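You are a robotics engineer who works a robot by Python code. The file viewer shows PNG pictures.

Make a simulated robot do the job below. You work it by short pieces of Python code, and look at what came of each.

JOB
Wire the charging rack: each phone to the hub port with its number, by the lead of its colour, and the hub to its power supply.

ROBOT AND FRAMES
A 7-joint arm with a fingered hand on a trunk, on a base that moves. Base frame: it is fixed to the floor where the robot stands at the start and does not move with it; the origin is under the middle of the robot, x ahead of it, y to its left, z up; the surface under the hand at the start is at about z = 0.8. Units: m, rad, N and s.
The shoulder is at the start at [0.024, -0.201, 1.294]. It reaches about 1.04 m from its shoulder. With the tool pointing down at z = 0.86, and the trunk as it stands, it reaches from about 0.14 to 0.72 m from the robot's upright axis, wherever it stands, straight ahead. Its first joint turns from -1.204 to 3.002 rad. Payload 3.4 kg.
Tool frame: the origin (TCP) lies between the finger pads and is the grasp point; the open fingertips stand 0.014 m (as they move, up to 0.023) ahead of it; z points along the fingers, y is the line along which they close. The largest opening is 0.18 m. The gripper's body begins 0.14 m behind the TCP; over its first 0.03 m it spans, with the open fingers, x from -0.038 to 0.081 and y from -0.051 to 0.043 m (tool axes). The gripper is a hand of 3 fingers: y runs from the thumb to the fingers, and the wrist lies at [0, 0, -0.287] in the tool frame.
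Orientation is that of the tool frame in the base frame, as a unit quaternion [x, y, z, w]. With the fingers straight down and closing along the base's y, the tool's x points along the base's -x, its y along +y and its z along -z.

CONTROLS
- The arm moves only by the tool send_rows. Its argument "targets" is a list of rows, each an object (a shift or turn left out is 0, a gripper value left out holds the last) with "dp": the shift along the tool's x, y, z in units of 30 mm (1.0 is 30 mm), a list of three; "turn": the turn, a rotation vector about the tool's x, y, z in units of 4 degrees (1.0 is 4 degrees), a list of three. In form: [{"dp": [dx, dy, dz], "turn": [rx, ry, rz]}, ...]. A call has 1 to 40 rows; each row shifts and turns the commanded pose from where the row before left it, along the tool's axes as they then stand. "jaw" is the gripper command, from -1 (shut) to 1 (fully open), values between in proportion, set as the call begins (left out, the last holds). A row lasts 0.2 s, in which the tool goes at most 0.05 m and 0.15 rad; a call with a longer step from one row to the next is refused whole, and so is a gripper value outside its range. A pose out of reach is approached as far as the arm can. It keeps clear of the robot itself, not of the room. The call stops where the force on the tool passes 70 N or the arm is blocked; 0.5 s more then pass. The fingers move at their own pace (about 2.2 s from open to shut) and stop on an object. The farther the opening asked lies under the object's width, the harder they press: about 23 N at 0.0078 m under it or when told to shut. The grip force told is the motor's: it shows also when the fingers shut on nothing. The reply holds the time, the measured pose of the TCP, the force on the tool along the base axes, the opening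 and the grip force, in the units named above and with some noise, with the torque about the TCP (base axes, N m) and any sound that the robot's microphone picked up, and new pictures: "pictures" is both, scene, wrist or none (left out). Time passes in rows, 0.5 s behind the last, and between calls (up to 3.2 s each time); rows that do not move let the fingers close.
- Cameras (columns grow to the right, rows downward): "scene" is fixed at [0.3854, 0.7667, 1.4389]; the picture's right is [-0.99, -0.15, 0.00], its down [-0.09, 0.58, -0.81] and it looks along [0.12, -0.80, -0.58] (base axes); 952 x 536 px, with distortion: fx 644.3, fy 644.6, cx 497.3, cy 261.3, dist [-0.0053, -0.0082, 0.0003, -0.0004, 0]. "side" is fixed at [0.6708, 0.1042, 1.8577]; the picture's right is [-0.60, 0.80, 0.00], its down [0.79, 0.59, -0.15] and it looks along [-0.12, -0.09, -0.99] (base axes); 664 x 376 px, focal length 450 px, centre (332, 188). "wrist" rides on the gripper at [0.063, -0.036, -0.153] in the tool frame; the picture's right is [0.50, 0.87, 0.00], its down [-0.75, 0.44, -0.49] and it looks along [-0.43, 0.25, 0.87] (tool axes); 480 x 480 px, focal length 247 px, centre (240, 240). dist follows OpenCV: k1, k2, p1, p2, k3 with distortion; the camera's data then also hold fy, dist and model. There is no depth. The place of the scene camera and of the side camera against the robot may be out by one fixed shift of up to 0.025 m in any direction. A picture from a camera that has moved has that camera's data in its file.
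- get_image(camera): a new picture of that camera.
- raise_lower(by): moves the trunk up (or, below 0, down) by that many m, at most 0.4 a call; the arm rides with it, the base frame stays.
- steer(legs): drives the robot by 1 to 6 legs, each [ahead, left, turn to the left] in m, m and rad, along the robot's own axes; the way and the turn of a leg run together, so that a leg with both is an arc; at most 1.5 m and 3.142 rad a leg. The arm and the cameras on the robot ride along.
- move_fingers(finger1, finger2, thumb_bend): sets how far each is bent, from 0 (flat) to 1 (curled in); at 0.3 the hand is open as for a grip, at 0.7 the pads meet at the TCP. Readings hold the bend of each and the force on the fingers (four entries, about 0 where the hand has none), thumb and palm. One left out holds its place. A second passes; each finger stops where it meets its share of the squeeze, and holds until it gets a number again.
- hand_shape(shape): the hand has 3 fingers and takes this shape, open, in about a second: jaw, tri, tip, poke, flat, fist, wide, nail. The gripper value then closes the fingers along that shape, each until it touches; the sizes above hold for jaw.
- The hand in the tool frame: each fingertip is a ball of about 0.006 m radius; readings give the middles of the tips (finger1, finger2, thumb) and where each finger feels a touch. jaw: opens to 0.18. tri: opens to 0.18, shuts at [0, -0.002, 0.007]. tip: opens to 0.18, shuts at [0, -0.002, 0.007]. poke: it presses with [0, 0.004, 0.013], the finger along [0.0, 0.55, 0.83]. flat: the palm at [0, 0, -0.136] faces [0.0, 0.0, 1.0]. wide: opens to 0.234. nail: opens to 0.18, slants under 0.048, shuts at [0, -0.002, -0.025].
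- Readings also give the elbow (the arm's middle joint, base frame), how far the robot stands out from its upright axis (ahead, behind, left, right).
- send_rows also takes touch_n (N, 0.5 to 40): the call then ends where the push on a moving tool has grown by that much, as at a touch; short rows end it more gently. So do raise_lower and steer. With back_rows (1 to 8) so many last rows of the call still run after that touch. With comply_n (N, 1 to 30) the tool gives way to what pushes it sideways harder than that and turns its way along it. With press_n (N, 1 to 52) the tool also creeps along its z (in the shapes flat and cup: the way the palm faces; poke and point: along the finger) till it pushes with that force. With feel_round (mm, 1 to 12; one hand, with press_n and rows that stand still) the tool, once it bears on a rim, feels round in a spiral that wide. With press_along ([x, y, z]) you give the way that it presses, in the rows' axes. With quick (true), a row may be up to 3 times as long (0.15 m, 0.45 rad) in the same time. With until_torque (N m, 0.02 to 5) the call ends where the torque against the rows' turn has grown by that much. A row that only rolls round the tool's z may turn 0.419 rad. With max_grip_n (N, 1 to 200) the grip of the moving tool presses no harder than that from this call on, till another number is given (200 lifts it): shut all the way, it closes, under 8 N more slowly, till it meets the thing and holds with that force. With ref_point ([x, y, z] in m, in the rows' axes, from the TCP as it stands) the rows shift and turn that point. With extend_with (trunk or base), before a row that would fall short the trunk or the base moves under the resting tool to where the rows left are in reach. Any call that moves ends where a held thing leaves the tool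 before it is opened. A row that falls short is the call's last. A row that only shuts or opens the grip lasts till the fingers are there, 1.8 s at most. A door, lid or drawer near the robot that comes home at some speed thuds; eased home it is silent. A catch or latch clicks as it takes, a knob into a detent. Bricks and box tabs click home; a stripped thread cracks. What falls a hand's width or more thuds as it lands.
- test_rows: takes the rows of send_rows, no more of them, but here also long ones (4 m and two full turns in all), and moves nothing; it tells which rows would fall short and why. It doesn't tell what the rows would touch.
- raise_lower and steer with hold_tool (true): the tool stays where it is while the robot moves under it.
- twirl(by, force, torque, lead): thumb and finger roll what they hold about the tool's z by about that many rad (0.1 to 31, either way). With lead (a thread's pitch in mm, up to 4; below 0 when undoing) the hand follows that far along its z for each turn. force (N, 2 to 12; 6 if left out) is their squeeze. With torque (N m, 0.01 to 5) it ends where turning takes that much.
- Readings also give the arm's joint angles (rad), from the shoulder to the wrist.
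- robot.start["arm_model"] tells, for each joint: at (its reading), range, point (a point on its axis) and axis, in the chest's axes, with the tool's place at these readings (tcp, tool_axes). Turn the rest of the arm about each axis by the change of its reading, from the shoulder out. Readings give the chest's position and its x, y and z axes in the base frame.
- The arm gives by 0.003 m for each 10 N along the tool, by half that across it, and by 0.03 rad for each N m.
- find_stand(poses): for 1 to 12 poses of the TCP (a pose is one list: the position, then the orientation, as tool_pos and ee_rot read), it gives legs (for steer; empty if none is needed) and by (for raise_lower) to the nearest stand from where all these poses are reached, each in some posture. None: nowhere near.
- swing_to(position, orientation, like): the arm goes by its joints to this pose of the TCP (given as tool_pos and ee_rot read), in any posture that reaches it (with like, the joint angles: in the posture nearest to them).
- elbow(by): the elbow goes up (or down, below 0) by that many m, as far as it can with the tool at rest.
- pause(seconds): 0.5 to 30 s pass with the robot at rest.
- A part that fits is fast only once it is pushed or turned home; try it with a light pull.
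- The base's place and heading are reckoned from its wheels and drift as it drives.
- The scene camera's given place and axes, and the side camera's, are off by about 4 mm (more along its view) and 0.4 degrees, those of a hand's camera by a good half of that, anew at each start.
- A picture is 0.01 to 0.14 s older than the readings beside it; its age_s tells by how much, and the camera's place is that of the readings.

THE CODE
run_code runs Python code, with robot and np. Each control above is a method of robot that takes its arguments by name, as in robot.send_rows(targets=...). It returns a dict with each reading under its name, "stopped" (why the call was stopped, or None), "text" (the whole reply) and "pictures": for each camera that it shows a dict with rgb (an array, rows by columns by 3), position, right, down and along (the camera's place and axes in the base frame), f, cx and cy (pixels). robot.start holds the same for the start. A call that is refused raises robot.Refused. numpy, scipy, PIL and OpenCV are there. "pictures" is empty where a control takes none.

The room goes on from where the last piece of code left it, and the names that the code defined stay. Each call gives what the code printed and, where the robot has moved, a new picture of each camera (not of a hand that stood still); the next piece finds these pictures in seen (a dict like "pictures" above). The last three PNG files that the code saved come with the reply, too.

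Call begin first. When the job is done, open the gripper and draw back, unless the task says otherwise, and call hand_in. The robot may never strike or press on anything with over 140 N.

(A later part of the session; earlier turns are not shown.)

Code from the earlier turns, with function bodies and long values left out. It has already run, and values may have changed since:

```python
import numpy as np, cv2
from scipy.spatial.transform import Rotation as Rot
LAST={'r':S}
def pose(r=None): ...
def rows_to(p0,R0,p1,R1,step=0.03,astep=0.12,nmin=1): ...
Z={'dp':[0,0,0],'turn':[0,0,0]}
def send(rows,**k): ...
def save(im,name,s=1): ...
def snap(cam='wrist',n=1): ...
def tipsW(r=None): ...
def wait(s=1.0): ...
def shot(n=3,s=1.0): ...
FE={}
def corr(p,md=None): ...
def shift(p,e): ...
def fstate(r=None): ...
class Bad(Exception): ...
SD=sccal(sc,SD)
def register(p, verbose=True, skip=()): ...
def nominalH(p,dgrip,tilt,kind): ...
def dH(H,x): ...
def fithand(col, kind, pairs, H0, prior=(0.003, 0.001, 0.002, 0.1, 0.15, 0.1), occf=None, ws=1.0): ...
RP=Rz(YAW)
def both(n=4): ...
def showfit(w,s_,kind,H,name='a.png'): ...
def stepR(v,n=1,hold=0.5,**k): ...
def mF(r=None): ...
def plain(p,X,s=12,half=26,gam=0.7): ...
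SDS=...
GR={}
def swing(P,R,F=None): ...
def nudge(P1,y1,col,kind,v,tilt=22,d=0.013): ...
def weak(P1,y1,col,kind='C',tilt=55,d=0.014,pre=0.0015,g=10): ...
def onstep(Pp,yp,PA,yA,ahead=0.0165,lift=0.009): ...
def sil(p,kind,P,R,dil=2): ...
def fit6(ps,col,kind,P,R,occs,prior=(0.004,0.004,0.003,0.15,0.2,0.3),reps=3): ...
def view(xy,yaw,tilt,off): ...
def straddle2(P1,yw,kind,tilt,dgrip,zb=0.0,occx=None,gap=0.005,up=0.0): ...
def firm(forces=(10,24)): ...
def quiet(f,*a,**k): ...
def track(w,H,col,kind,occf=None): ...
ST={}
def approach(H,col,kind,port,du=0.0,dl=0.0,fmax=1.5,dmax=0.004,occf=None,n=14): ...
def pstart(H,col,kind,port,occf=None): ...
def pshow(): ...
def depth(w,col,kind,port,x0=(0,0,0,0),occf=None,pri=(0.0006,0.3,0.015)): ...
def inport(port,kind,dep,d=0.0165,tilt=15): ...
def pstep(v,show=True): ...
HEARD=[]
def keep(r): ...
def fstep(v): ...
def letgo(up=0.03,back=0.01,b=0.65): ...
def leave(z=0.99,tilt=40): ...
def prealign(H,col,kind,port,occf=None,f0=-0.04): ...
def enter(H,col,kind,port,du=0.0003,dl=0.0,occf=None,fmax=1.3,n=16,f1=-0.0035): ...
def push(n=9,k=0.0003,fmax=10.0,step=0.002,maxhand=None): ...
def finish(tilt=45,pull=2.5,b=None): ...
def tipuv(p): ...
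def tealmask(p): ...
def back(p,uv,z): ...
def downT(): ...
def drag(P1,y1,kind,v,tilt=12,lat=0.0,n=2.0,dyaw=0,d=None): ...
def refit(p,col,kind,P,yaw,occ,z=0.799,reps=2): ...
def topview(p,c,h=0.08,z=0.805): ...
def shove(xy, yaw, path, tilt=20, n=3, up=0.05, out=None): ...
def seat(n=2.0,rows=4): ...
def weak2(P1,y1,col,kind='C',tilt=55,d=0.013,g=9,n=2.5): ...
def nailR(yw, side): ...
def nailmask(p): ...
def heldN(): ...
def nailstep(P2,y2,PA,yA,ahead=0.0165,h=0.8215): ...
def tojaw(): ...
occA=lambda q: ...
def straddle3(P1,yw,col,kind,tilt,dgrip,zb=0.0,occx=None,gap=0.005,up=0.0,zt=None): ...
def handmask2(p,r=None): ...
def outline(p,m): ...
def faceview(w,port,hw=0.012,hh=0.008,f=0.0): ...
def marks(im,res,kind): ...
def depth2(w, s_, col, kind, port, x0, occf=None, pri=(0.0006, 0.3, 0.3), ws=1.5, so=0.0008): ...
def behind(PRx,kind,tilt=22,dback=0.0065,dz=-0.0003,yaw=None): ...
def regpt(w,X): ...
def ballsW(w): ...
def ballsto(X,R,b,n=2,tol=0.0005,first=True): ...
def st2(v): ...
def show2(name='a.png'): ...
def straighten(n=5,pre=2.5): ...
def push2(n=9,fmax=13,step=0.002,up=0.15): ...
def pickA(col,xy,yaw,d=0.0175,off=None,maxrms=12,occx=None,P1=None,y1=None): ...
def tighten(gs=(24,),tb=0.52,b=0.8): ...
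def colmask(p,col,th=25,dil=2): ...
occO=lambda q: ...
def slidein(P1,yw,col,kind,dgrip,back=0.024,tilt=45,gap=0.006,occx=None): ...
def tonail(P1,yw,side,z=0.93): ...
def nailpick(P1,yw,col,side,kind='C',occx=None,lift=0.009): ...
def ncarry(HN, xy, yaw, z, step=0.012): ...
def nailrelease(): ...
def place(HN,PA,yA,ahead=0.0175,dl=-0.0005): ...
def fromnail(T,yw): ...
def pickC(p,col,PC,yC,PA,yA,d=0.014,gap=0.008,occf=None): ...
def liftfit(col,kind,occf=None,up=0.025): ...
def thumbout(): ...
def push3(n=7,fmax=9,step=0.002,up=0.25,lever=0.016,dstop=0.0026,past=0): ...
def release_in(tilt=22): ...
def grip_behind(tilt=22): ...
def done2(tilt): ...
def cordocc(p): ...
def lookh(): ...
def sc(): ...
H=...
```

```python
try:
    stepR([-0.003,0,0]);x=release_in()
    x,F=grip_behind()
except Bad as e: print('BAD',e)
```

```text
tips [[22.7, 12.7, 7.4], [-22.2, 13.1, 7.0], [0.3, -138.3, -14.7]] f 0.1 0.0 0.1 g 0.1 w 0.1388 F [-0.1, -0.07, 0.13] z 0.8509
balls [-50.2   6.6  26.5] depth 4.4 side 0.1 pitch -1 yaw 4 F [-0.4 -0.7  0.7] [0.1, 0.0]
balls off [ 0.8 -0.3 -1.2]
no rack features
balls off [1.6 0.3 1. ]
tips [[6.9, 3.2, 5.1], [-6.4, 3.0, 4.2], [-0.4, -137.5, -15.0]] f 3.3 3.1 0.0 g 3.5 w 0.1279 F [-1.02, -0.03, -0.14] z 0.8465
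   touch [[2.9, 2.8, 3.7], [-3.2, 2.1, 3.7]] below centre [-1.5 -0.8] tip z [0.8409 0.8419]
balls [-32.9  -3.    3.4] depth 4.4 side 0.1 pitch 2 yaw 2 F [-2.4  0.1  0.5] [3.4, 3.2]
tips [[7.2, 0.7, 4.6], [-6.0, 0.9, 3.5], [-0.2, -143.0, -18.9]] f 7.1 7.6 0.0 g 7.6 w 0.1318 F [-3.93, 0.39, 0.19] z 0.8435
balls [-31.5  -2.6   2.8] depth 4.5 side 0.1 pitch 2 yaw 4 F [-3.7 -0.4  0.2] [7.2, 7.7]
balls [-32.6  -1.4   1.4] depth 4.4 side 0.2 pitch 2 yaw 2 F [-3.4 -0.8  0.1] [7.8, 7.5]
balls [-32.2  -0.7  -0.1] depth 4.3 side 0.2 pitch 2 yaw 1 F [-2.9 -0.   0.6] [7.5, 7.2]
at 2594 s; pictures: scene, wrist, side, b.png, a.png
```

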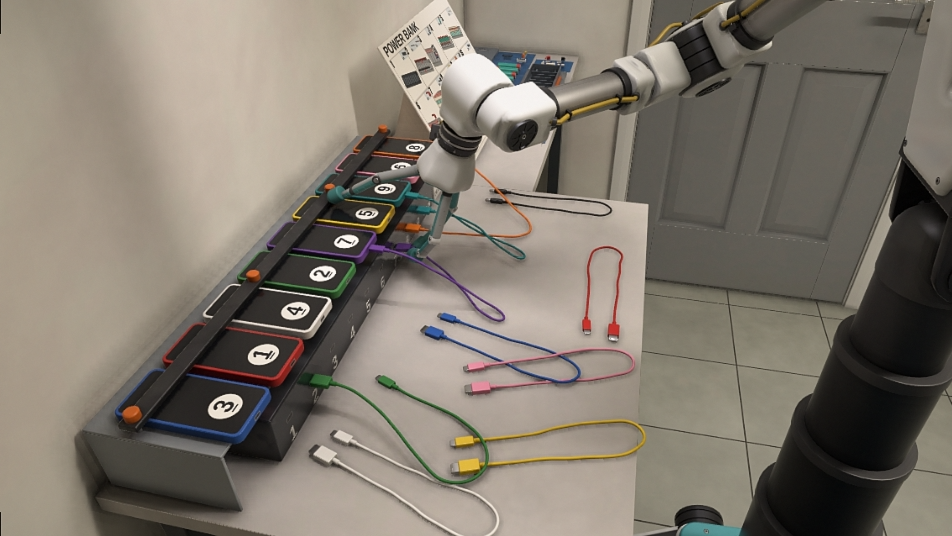

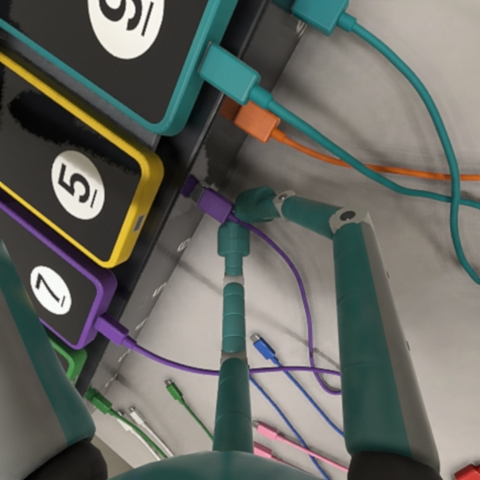

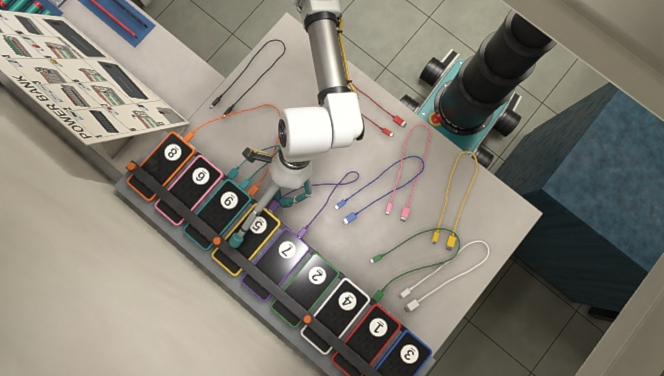

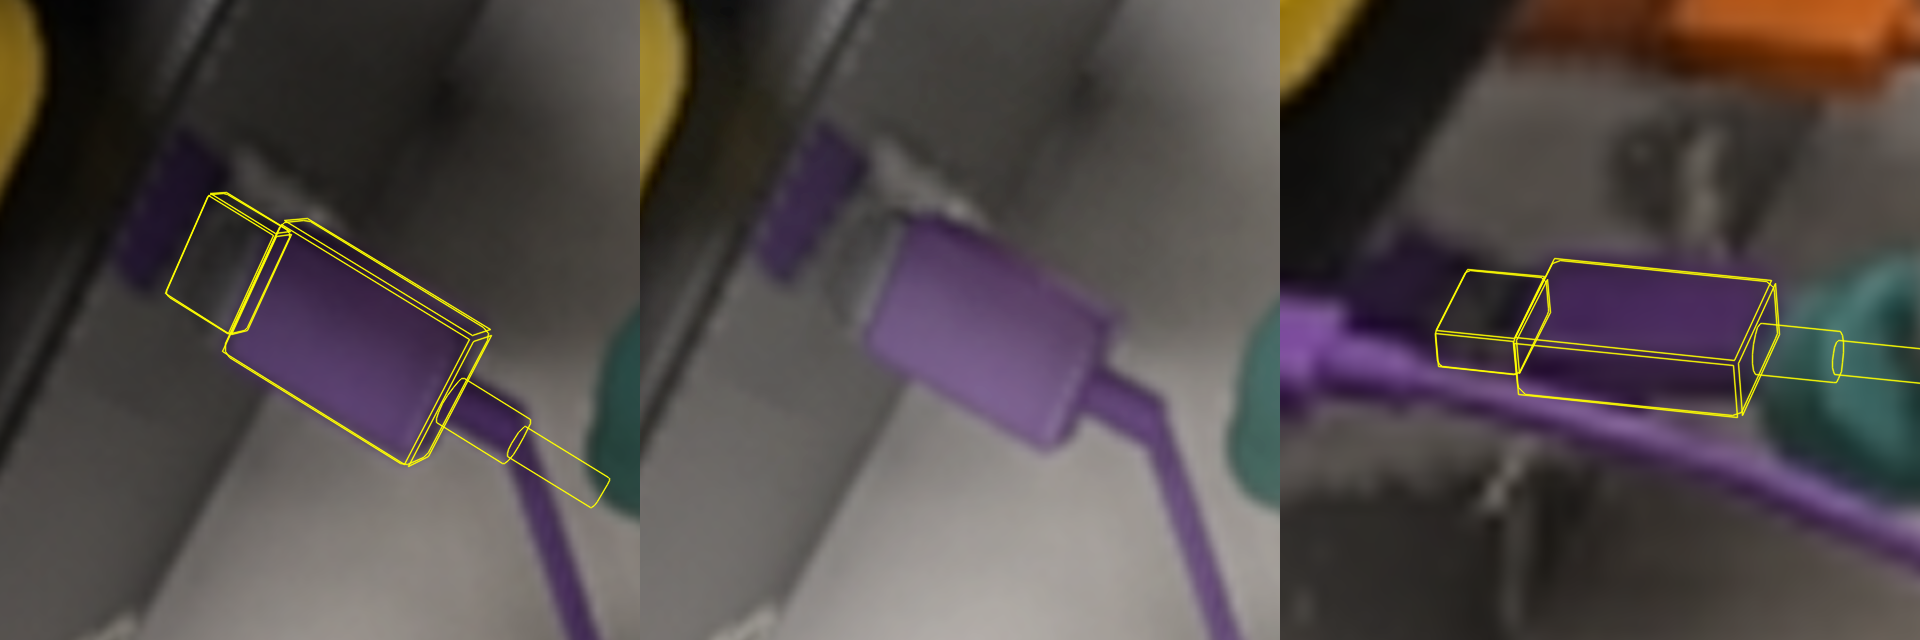

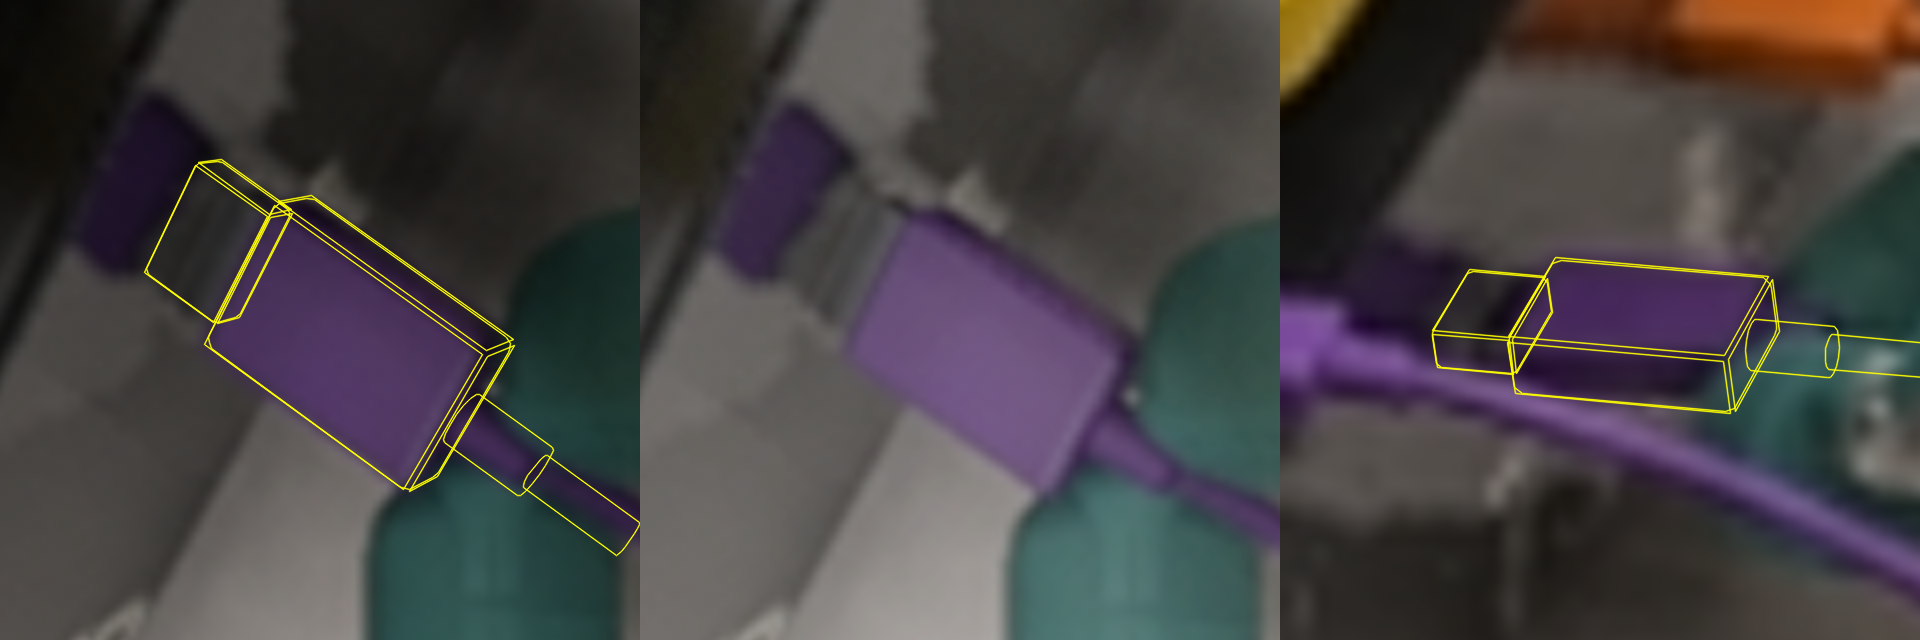

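```python
try:
    x,F=push3(n=12,fmax=14,step=0.002,up=0.15,lever=0.028,dstop=1,past=2);print(HEARD[ST['n0']:])
except Bad as e: print('BAD',e)
```

```text
balls [-31.6  -0.8   0.3] depth 4.3 side 0.2 pitch 1 yaw 1 F [-5.5 -0.1 -0. ] [8.0, 8.3]
balls [-32.    0.9   1. ] depth 4.3 side 0.1 pitch 1 yaw 0 F [-6.9 -0.2 -0.1] [7.5, 8.6]
balls [-31.3   0.6  -2. ] depth 4.3 side 0.1 pitch 1 yaw -0 F [-8.6  0.1  0.3] [7.9, 9.8]
balls [-31.7   0.4  -0.6] depth 4.4 side 0.1 pitch 2 yaw -1 F [-10.2  -0.1   0.2] [8.3, 10.5]
   HEARD snap at 2600.2
balls [-21.8   1.4   0.9] depth 8.8 side 0.1 pitch -2 yaw -10 F [-8.2  0.7  0.1] [0.0, 0.1]
balls [-18.5   1.7   9.6] depth 4.1 side -0.0 pitch -12 yaw -2 F [-1.7  0.1  3.3] [0.1, 0.0]
balls [-18.3  -0.8   7.5] depth 4.1 side -0.1 pitch -13 yaw -1 F [-5.2 -0.1  3.4] [0.0, 0.0]
[(2600.2, 'snap')]
at 2607 s; pictures: scene, wrist, side, a.png
```

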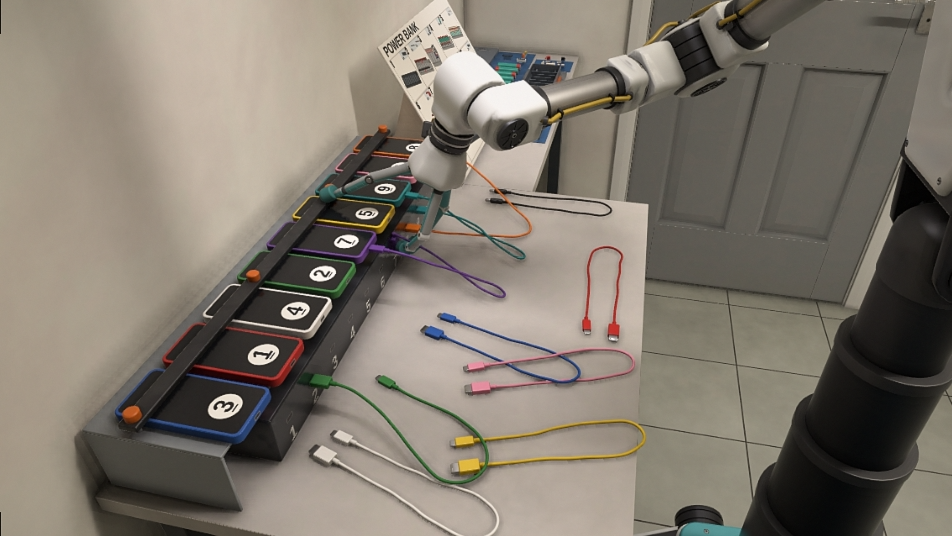

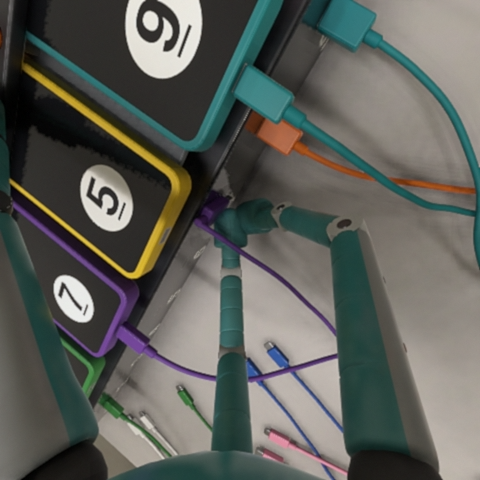

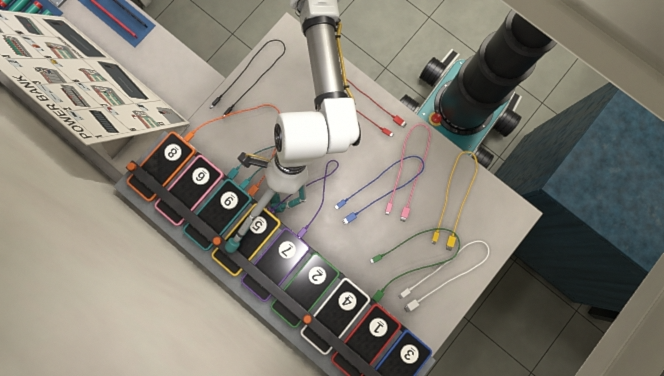

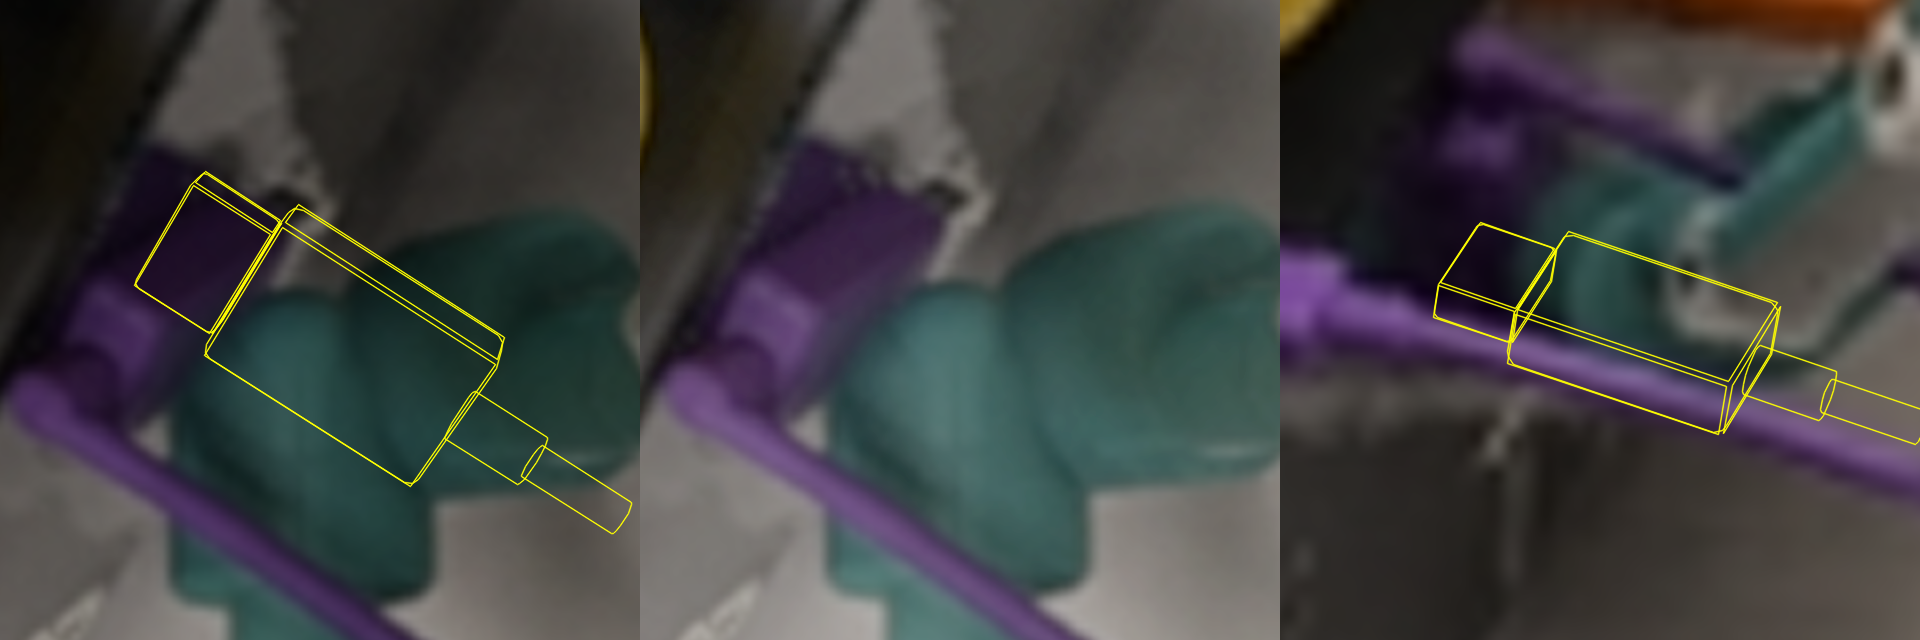

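```python
w=register(corr(shot(3,0.6)),False);s_=shift(snap('scene',6),SD);fstate();print(LAST['r'].get('touch'),(mF()-ST['F0']).round(1))
c=FE['h7']+RP.apply([-0.005,0,0.008])
print(RP.inv().apply(tipsW()-FE['h7']).round(4))
sd=shift(snap('side',4),SDS)
save(np.hstack([plain(w,c,8,40),plain(s_,c,16,20),plain(sd,c,16,20)]),'a.png')
```

```text
tips [[-0.7, 5.0, 2.0], [1.3, -4.9, 0.9], [-0.5, -140.5, -18.0]] f 0.1 0.0 2.7 g 1.3 w 0.1303 F [-4.07, 0.26, 3.16] z 0.8467
[None, None, [0.0001, -0.1378, -0.0132]] [-3.9  0.   3.3]
[[-0.0236 -0.0008  0.0039]
 [-0.0149 -0.0028  0.0088]
 [ 0.1031 -0.0008  0.0783]]
at 2608 s; pictures: scene, wrist, side, a.png
```

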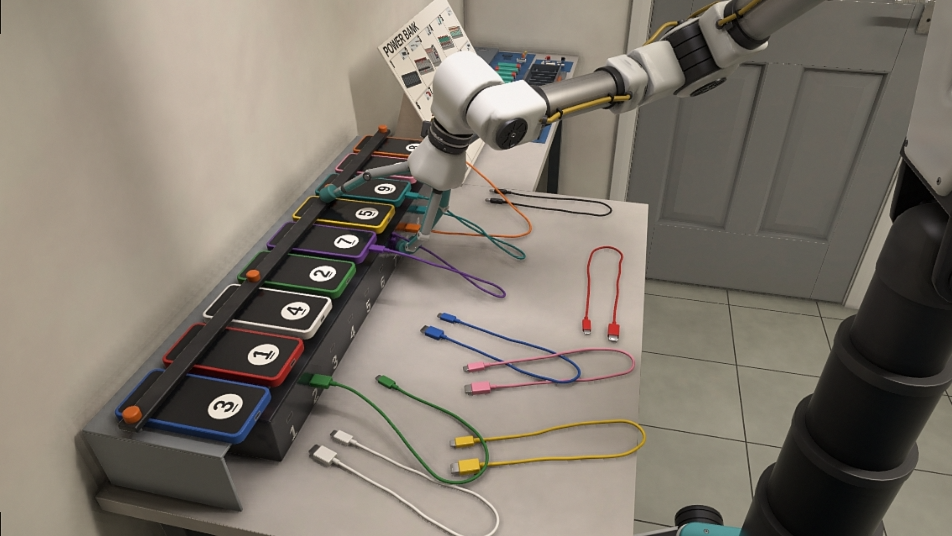

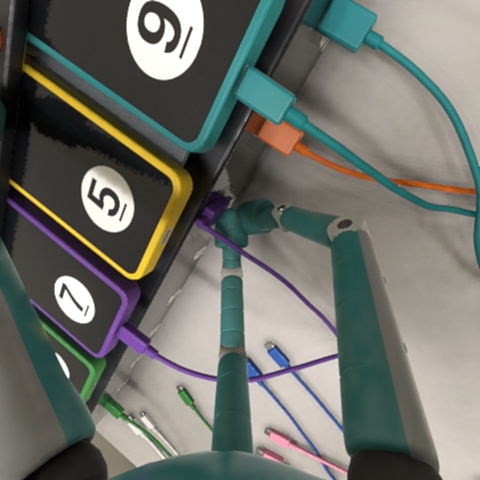

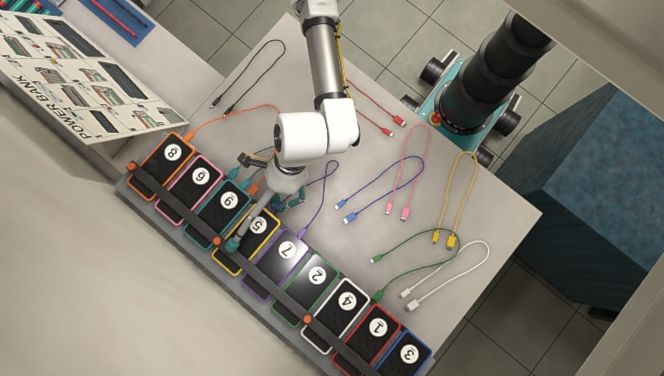

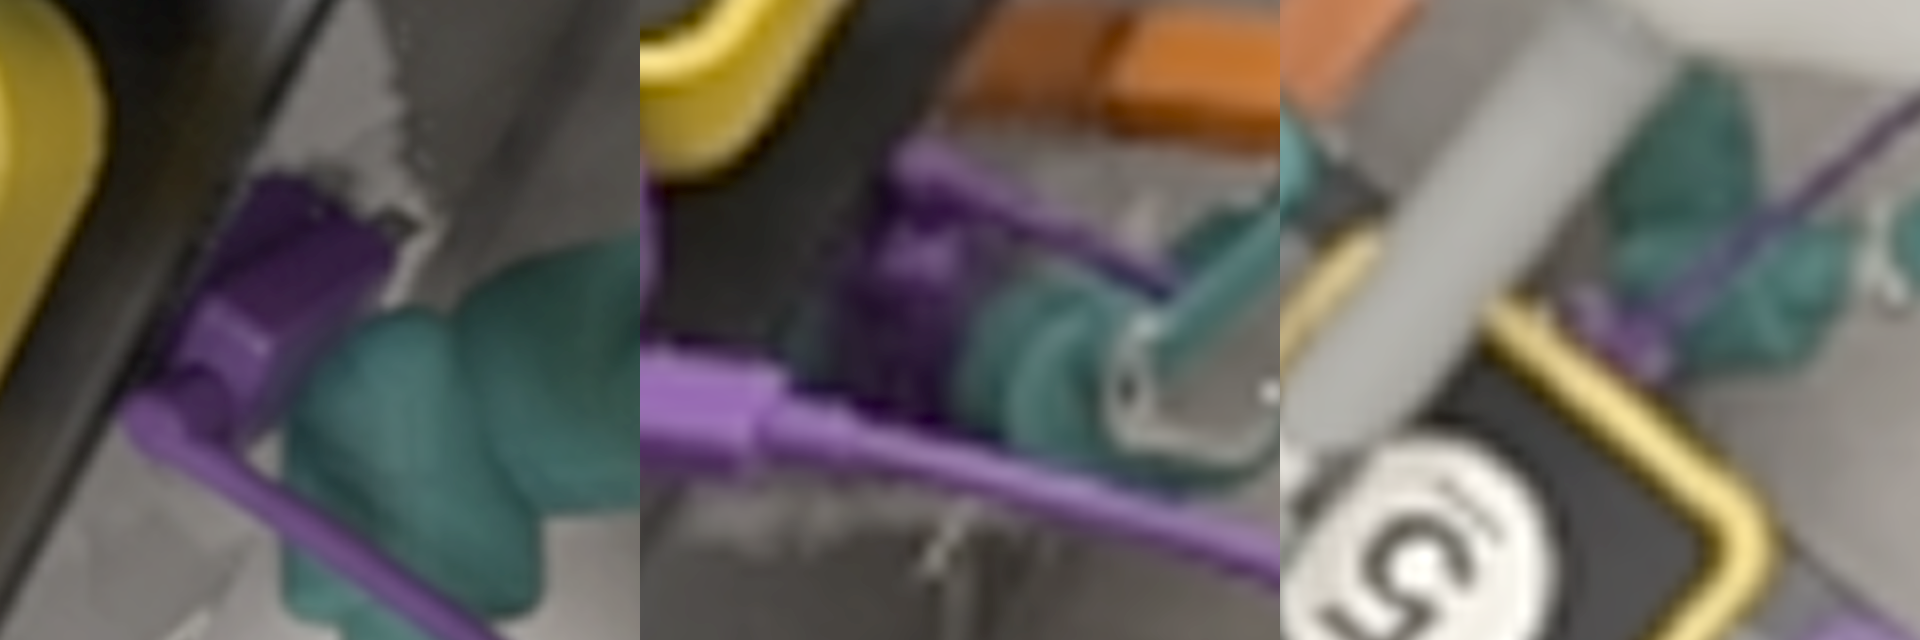

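```python
def pivot(dt,pt,v=(0,0,0)):
    P,R=pose();dR=Rot.from_rotvec(-RP.apply([0,1,0])*np.radians(dt))
    return send(rows_to(P,R,pt+dR.apply(P-pt)+RP.apply(v),dR*R,0.004,0.04)+[Z])
for i in range(4):
    F=mF(wait(0.6))-ST['F0'];pivot(5.5,tipsW()[1],[np.clip((3.0+F[0])*0.0006,-0.001,0.001),0,0]);F=mF(wait(0.6))-ST['F0']
    print(F.round(1),LAST['r']['finger forces'],RP.inv().apply(tipsW()-FE['h7']).round(4).tolist())
w=register(corr(shot(3,0.6)),False);s_=shift(snap('scene',6),SD);c=FE['h7']+RP.apply([-0.005,0,0.008])
save(np.hstack([plain(w,c,8,40),plain(s_,c,16,20)]),'a.png')
```

```text
[-2.2  0.6 -0.1] [0.0, 0.0, 0.0, 0.1, 0.0, 0.0] [[-0.0222, -0.0021, 0.0039], [-0.0149, -0.0043, 0.0095], [0.0934, -0.003, 0.0835]]
[-4.1  0.6 -0.3] [0.0, 0.0, 0.1, 0.1, 0.0, 0.0] [[-0.0234, -0.003, 0.003], [-0.0149, -0.0046, 0.0097], [0.0859, -0.0033, 0.0937]]
[-2.   0.1 -0.1] [0.0, 0.1, 0.0, 0.0, 0.1, 0.0] [[-0.0238, -0.0021, 0.0019], [-0.0167, -0.0035, 0.0095], [0.0757, -0.0029, 0.1014]]
[-4.2 -0.3 -0.1] [0.0, 0.1, 0.0, 0.0, 0.0, 0.0] [[-0.0215, -0.0025, 0.0021], [-0.0158, -0.0025, 0.0101], [0.0673, -0.0015, 0.1105]]
at 2617 s; pictures: scene, wrist, side, a.png
```

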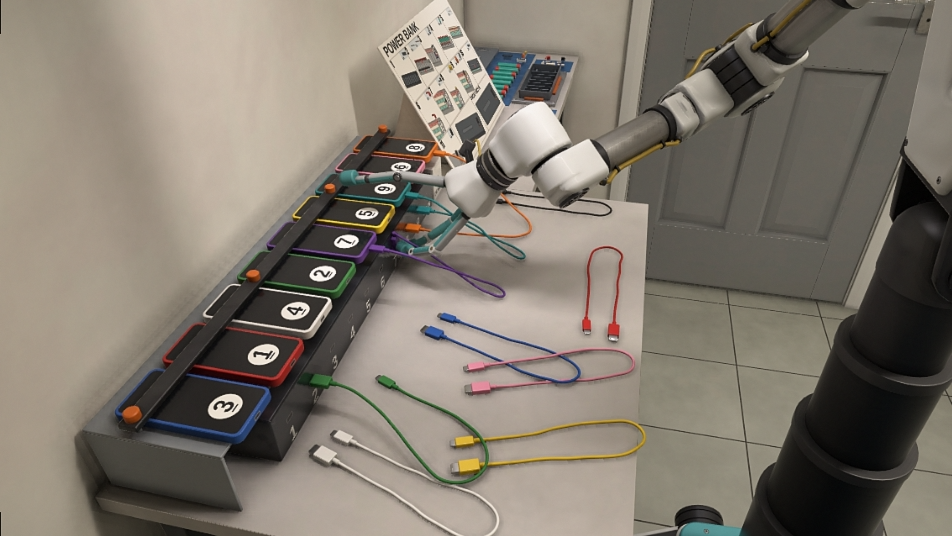

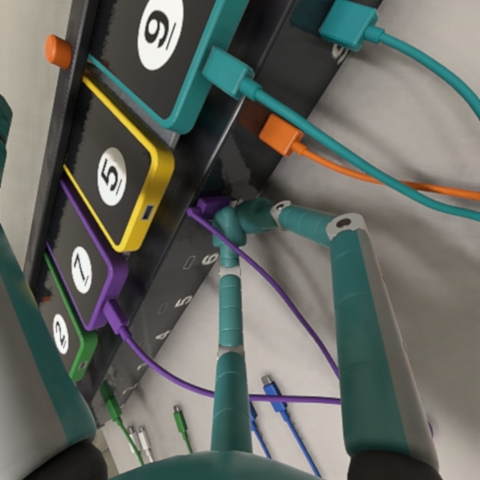

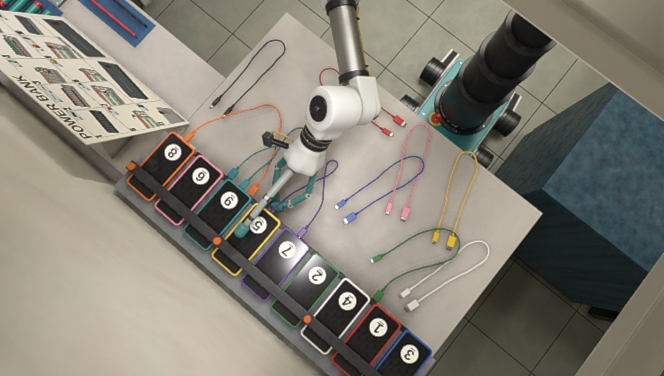

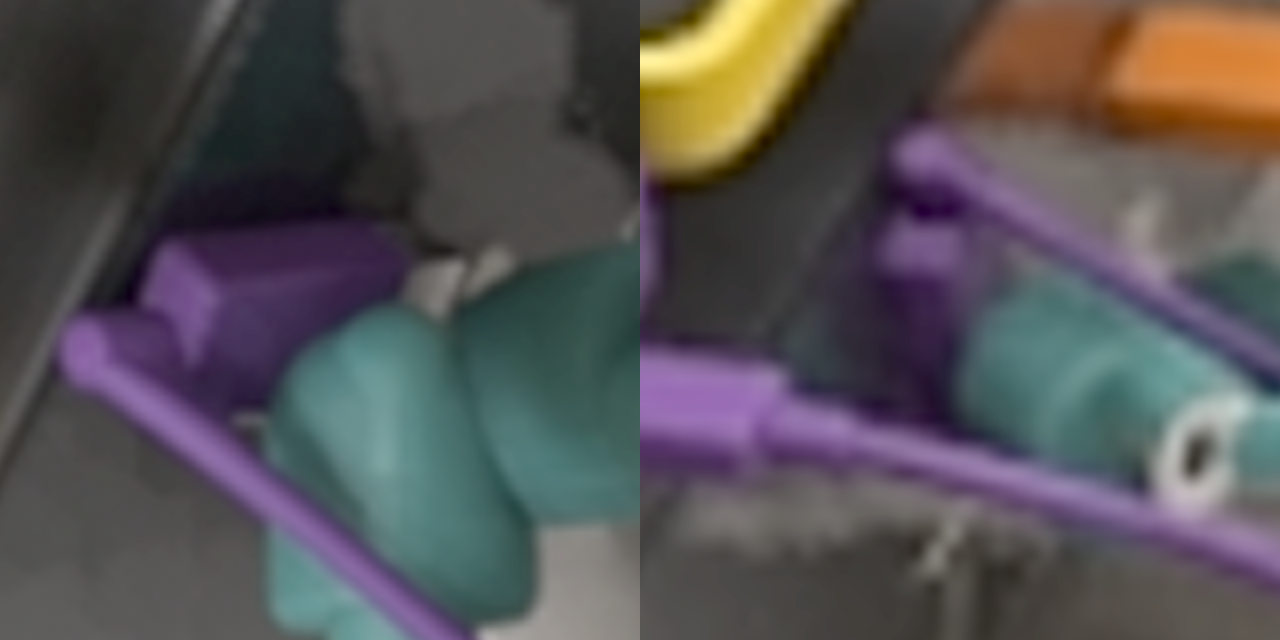

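```python
ims=[]
for i in range(2):
    F=mF(wait(0.5))-ST['F0'];stepR([np.clip((2.0+F[0])*0.0006,-0.001,0.001),0,-0.004],n=3,hold=0);F=mF(wait(0.6))-ST['F0']
    print(F.round(1),RP.inv().apply(tipsW()-FE['h7']).round(4).tolist())
    w=register(corr(shot(2,0.5)),False);s_=shift(snap('scene',4),SD);c=FE['h7']+RP.apply([-0.005,0,0.004]);ims.append(np.vstack([cv2.resize(plain(w,c,8,40),(480,480)),cv2.resize(plain(s_,c,16,20),(480,480))]))
save(np.hstack(ims),'a.png')
```

```text
[-4.4  0.2  1.1] [[-0.0201, -0.0004, -0.0009], [-0.0147, -0.0031, 0.0079], [0.0677, -0.0006, 0.1076]]
[0.3 0.2 0.2] [[-0.0223, -0.002, -0.0063], [-0.0164, -0.0049, 0.0035], [0.0657, -0.0021, 0.1021]]
at 2622 s; pictures: scene, wrist, side, a.png
```

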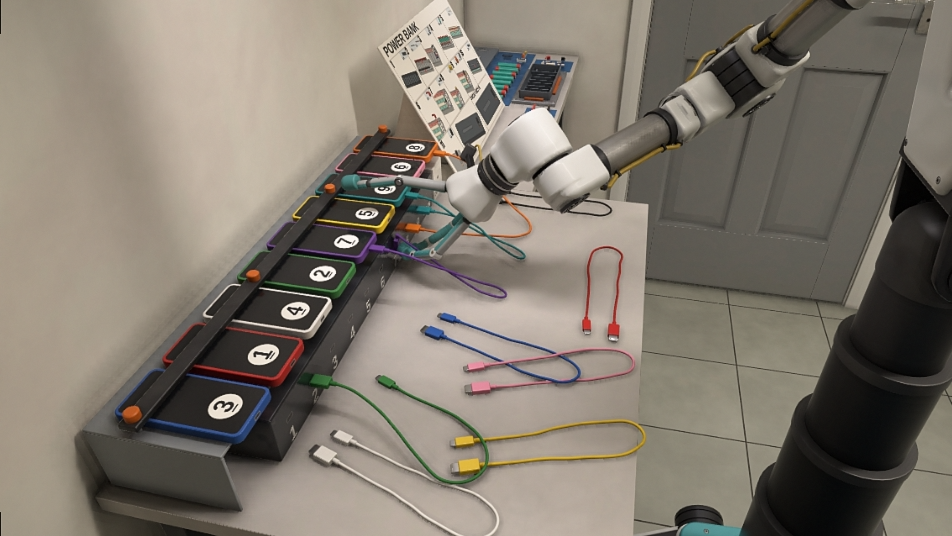

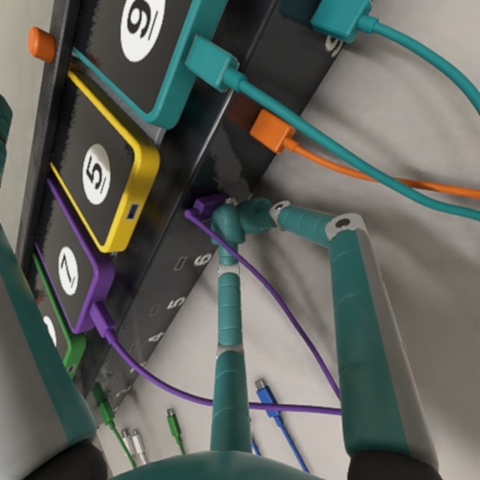

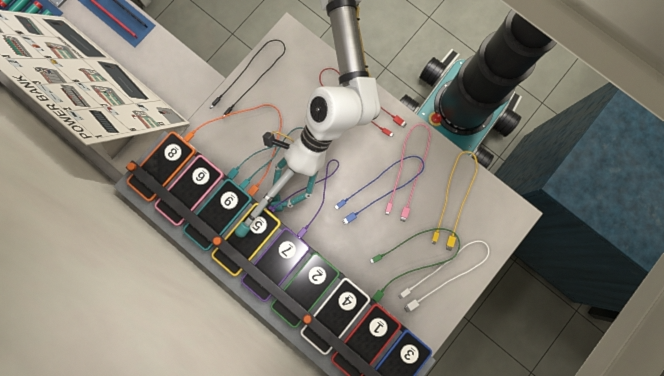

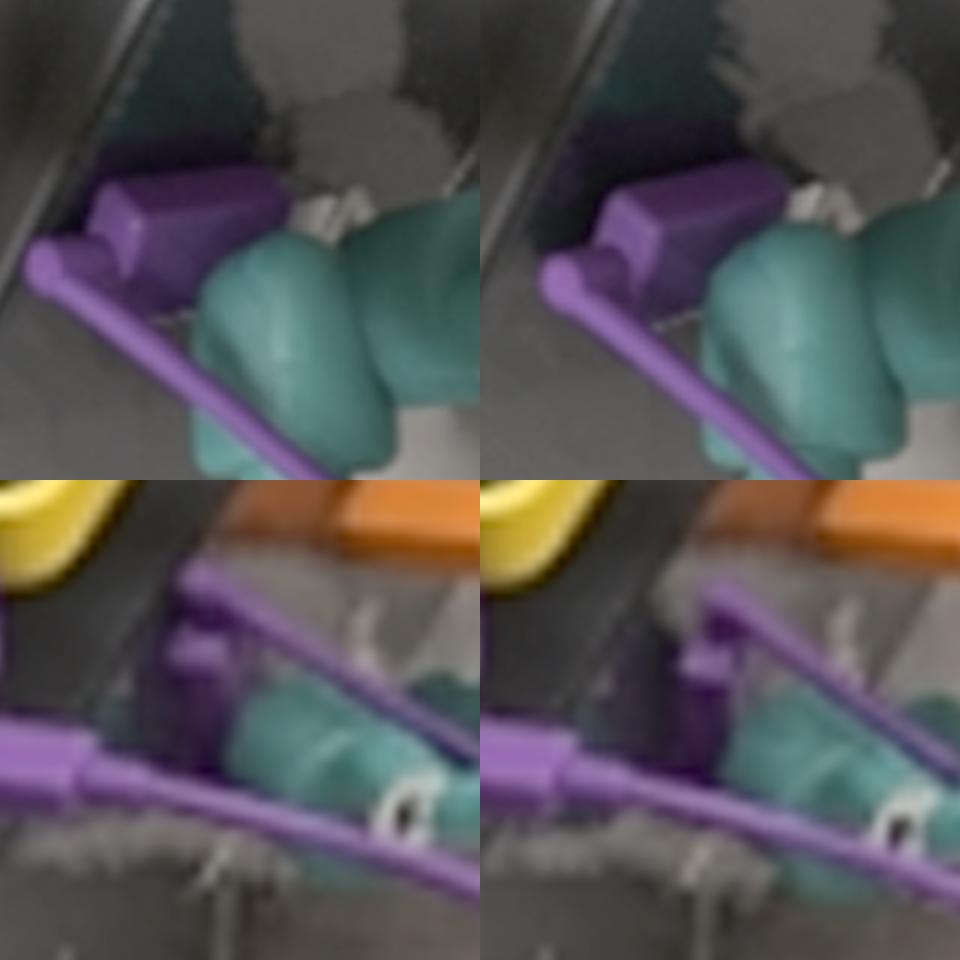

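```python
ims=[]
for i in range(4):
    F=mF(wait(0.5))-ST['F0'];pivot(1.5,tipsW()[1],[np.clip((1.8+F[0])*0.0005,-0.0006,0.001),0,-0.0052]);F=mF(wait(0.6))-ST['F0']
    print(F.round(1),RP.inv().apply(tipsW()-FE['h7']).round(4).tolist())
    w=corr(shot(2,0.5));s_=shift(snap('scene',4),SD);c=FE['h7']+RP.apply([-0.005,0,-0.01]);ims.append(np.vstack([cv2.resize(plain(w,c,8,40),(480,480)),cv2.resize(plain(s_,c,16,20),(480,480))]))
    if F[2]>3: break
save(np.hstack(ims),'a.png')
```

```text
[-0.4 -0.2  0.5] [[-0.0195, -0.0017, -0.0123], [-0.0131, -0.0056, -0.0028], [0.0654, -0.0014, 0.0986]]
[-1.2  0.1 -0.1] [[-0.0178, -0.0017, -0.0171], [-0.0129, -0.006, -0.0059], [0.0641, -0.0017, 0.096]]
[-0.6  0.1  0.2] [[-0.0188, 0.0026, -0.0204], [-0.0143, -0.0105, -0.0096], [0.0616, -0.0027, 0.0935]]
[ 0.  -0.1 -0.1] [[-0.0177, 0.0027, -0.0262], [-0.0135, -0.0104, -0.0153], [0.0593, -0.0021, 0.09]]
at 2633 s; pictures: scene, wrist, side, a.png
```

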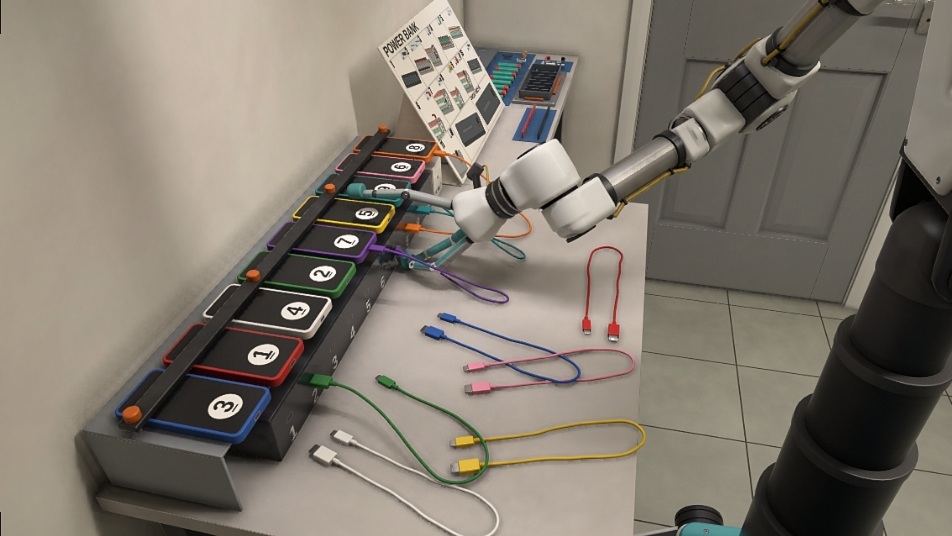

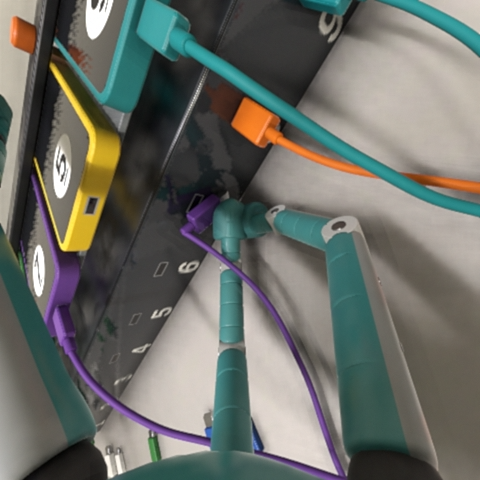

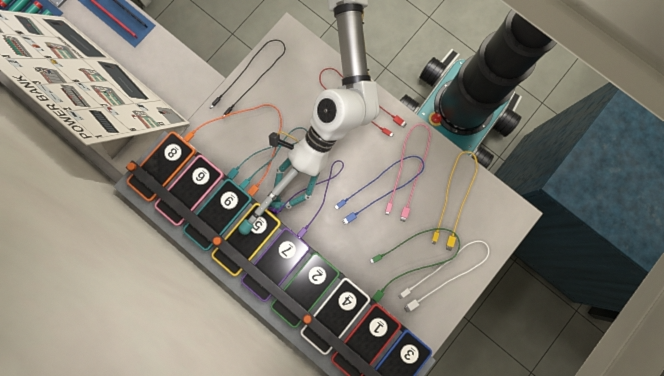

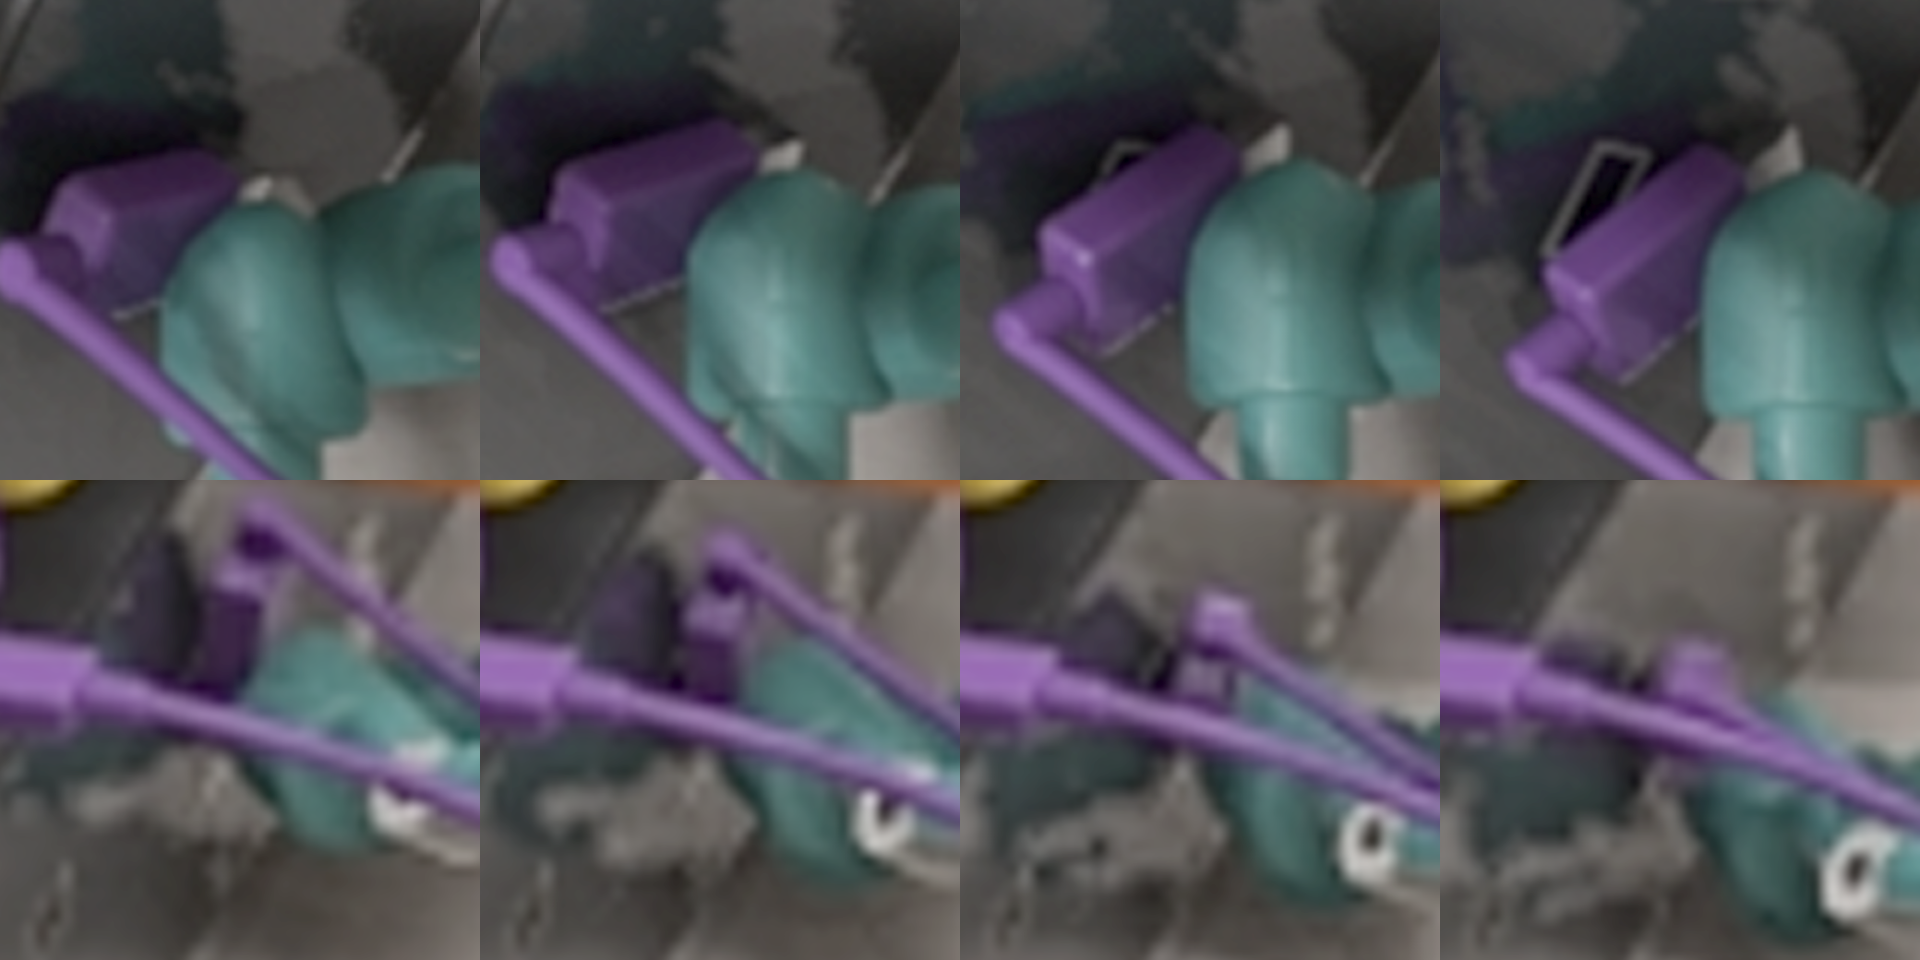

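```python
ims=[]
for v in ([-0.008,0,-0.001],[-0.014,0,0],[-0.025,0,0]):
    stepR(v,n=8,hold=0);F=mF(wait(0.6))-ST['F0']
    print(F.round(1),RP.inv().apply(tipsW()-FE['h7']).round(4).tolist())
    w=corr(shot(2,0.5));s_=shift(snap('scene',4),SD);c=FE['h7']+RP.apply([-0.02,0,-0.03]);ims.append(np.vstack([cv2.resize(plain(w,c,8,60),(480,480)),cv2.resize(plain(s_,c,16,30),(480,480))]))
save(np.hstack(ims),'a.png')
```

```text
[ 0.2 -0.1  0.2] [[-0.025, 0.0034, -0.027], [-0.0207, -0.0097, -0.0161], [0.0521, -0.0014, 0.0892]]
[ 0.4 -0.1  0.1] [[-0.0389, 0.0009, -0.0269], [-0.0347, -0.0122, -0.016], [0.0381, -0.0039, 0.0893]]
[ 0.3 -0.3  0.2] [[-0.0632, 0.0022, -0.0271], [-0.0589, -0.0109, -0.0162], [0.0139, -0.0026, 0.0891]]
at 2642 s; pictures: scene, wrist, side, a.png
```

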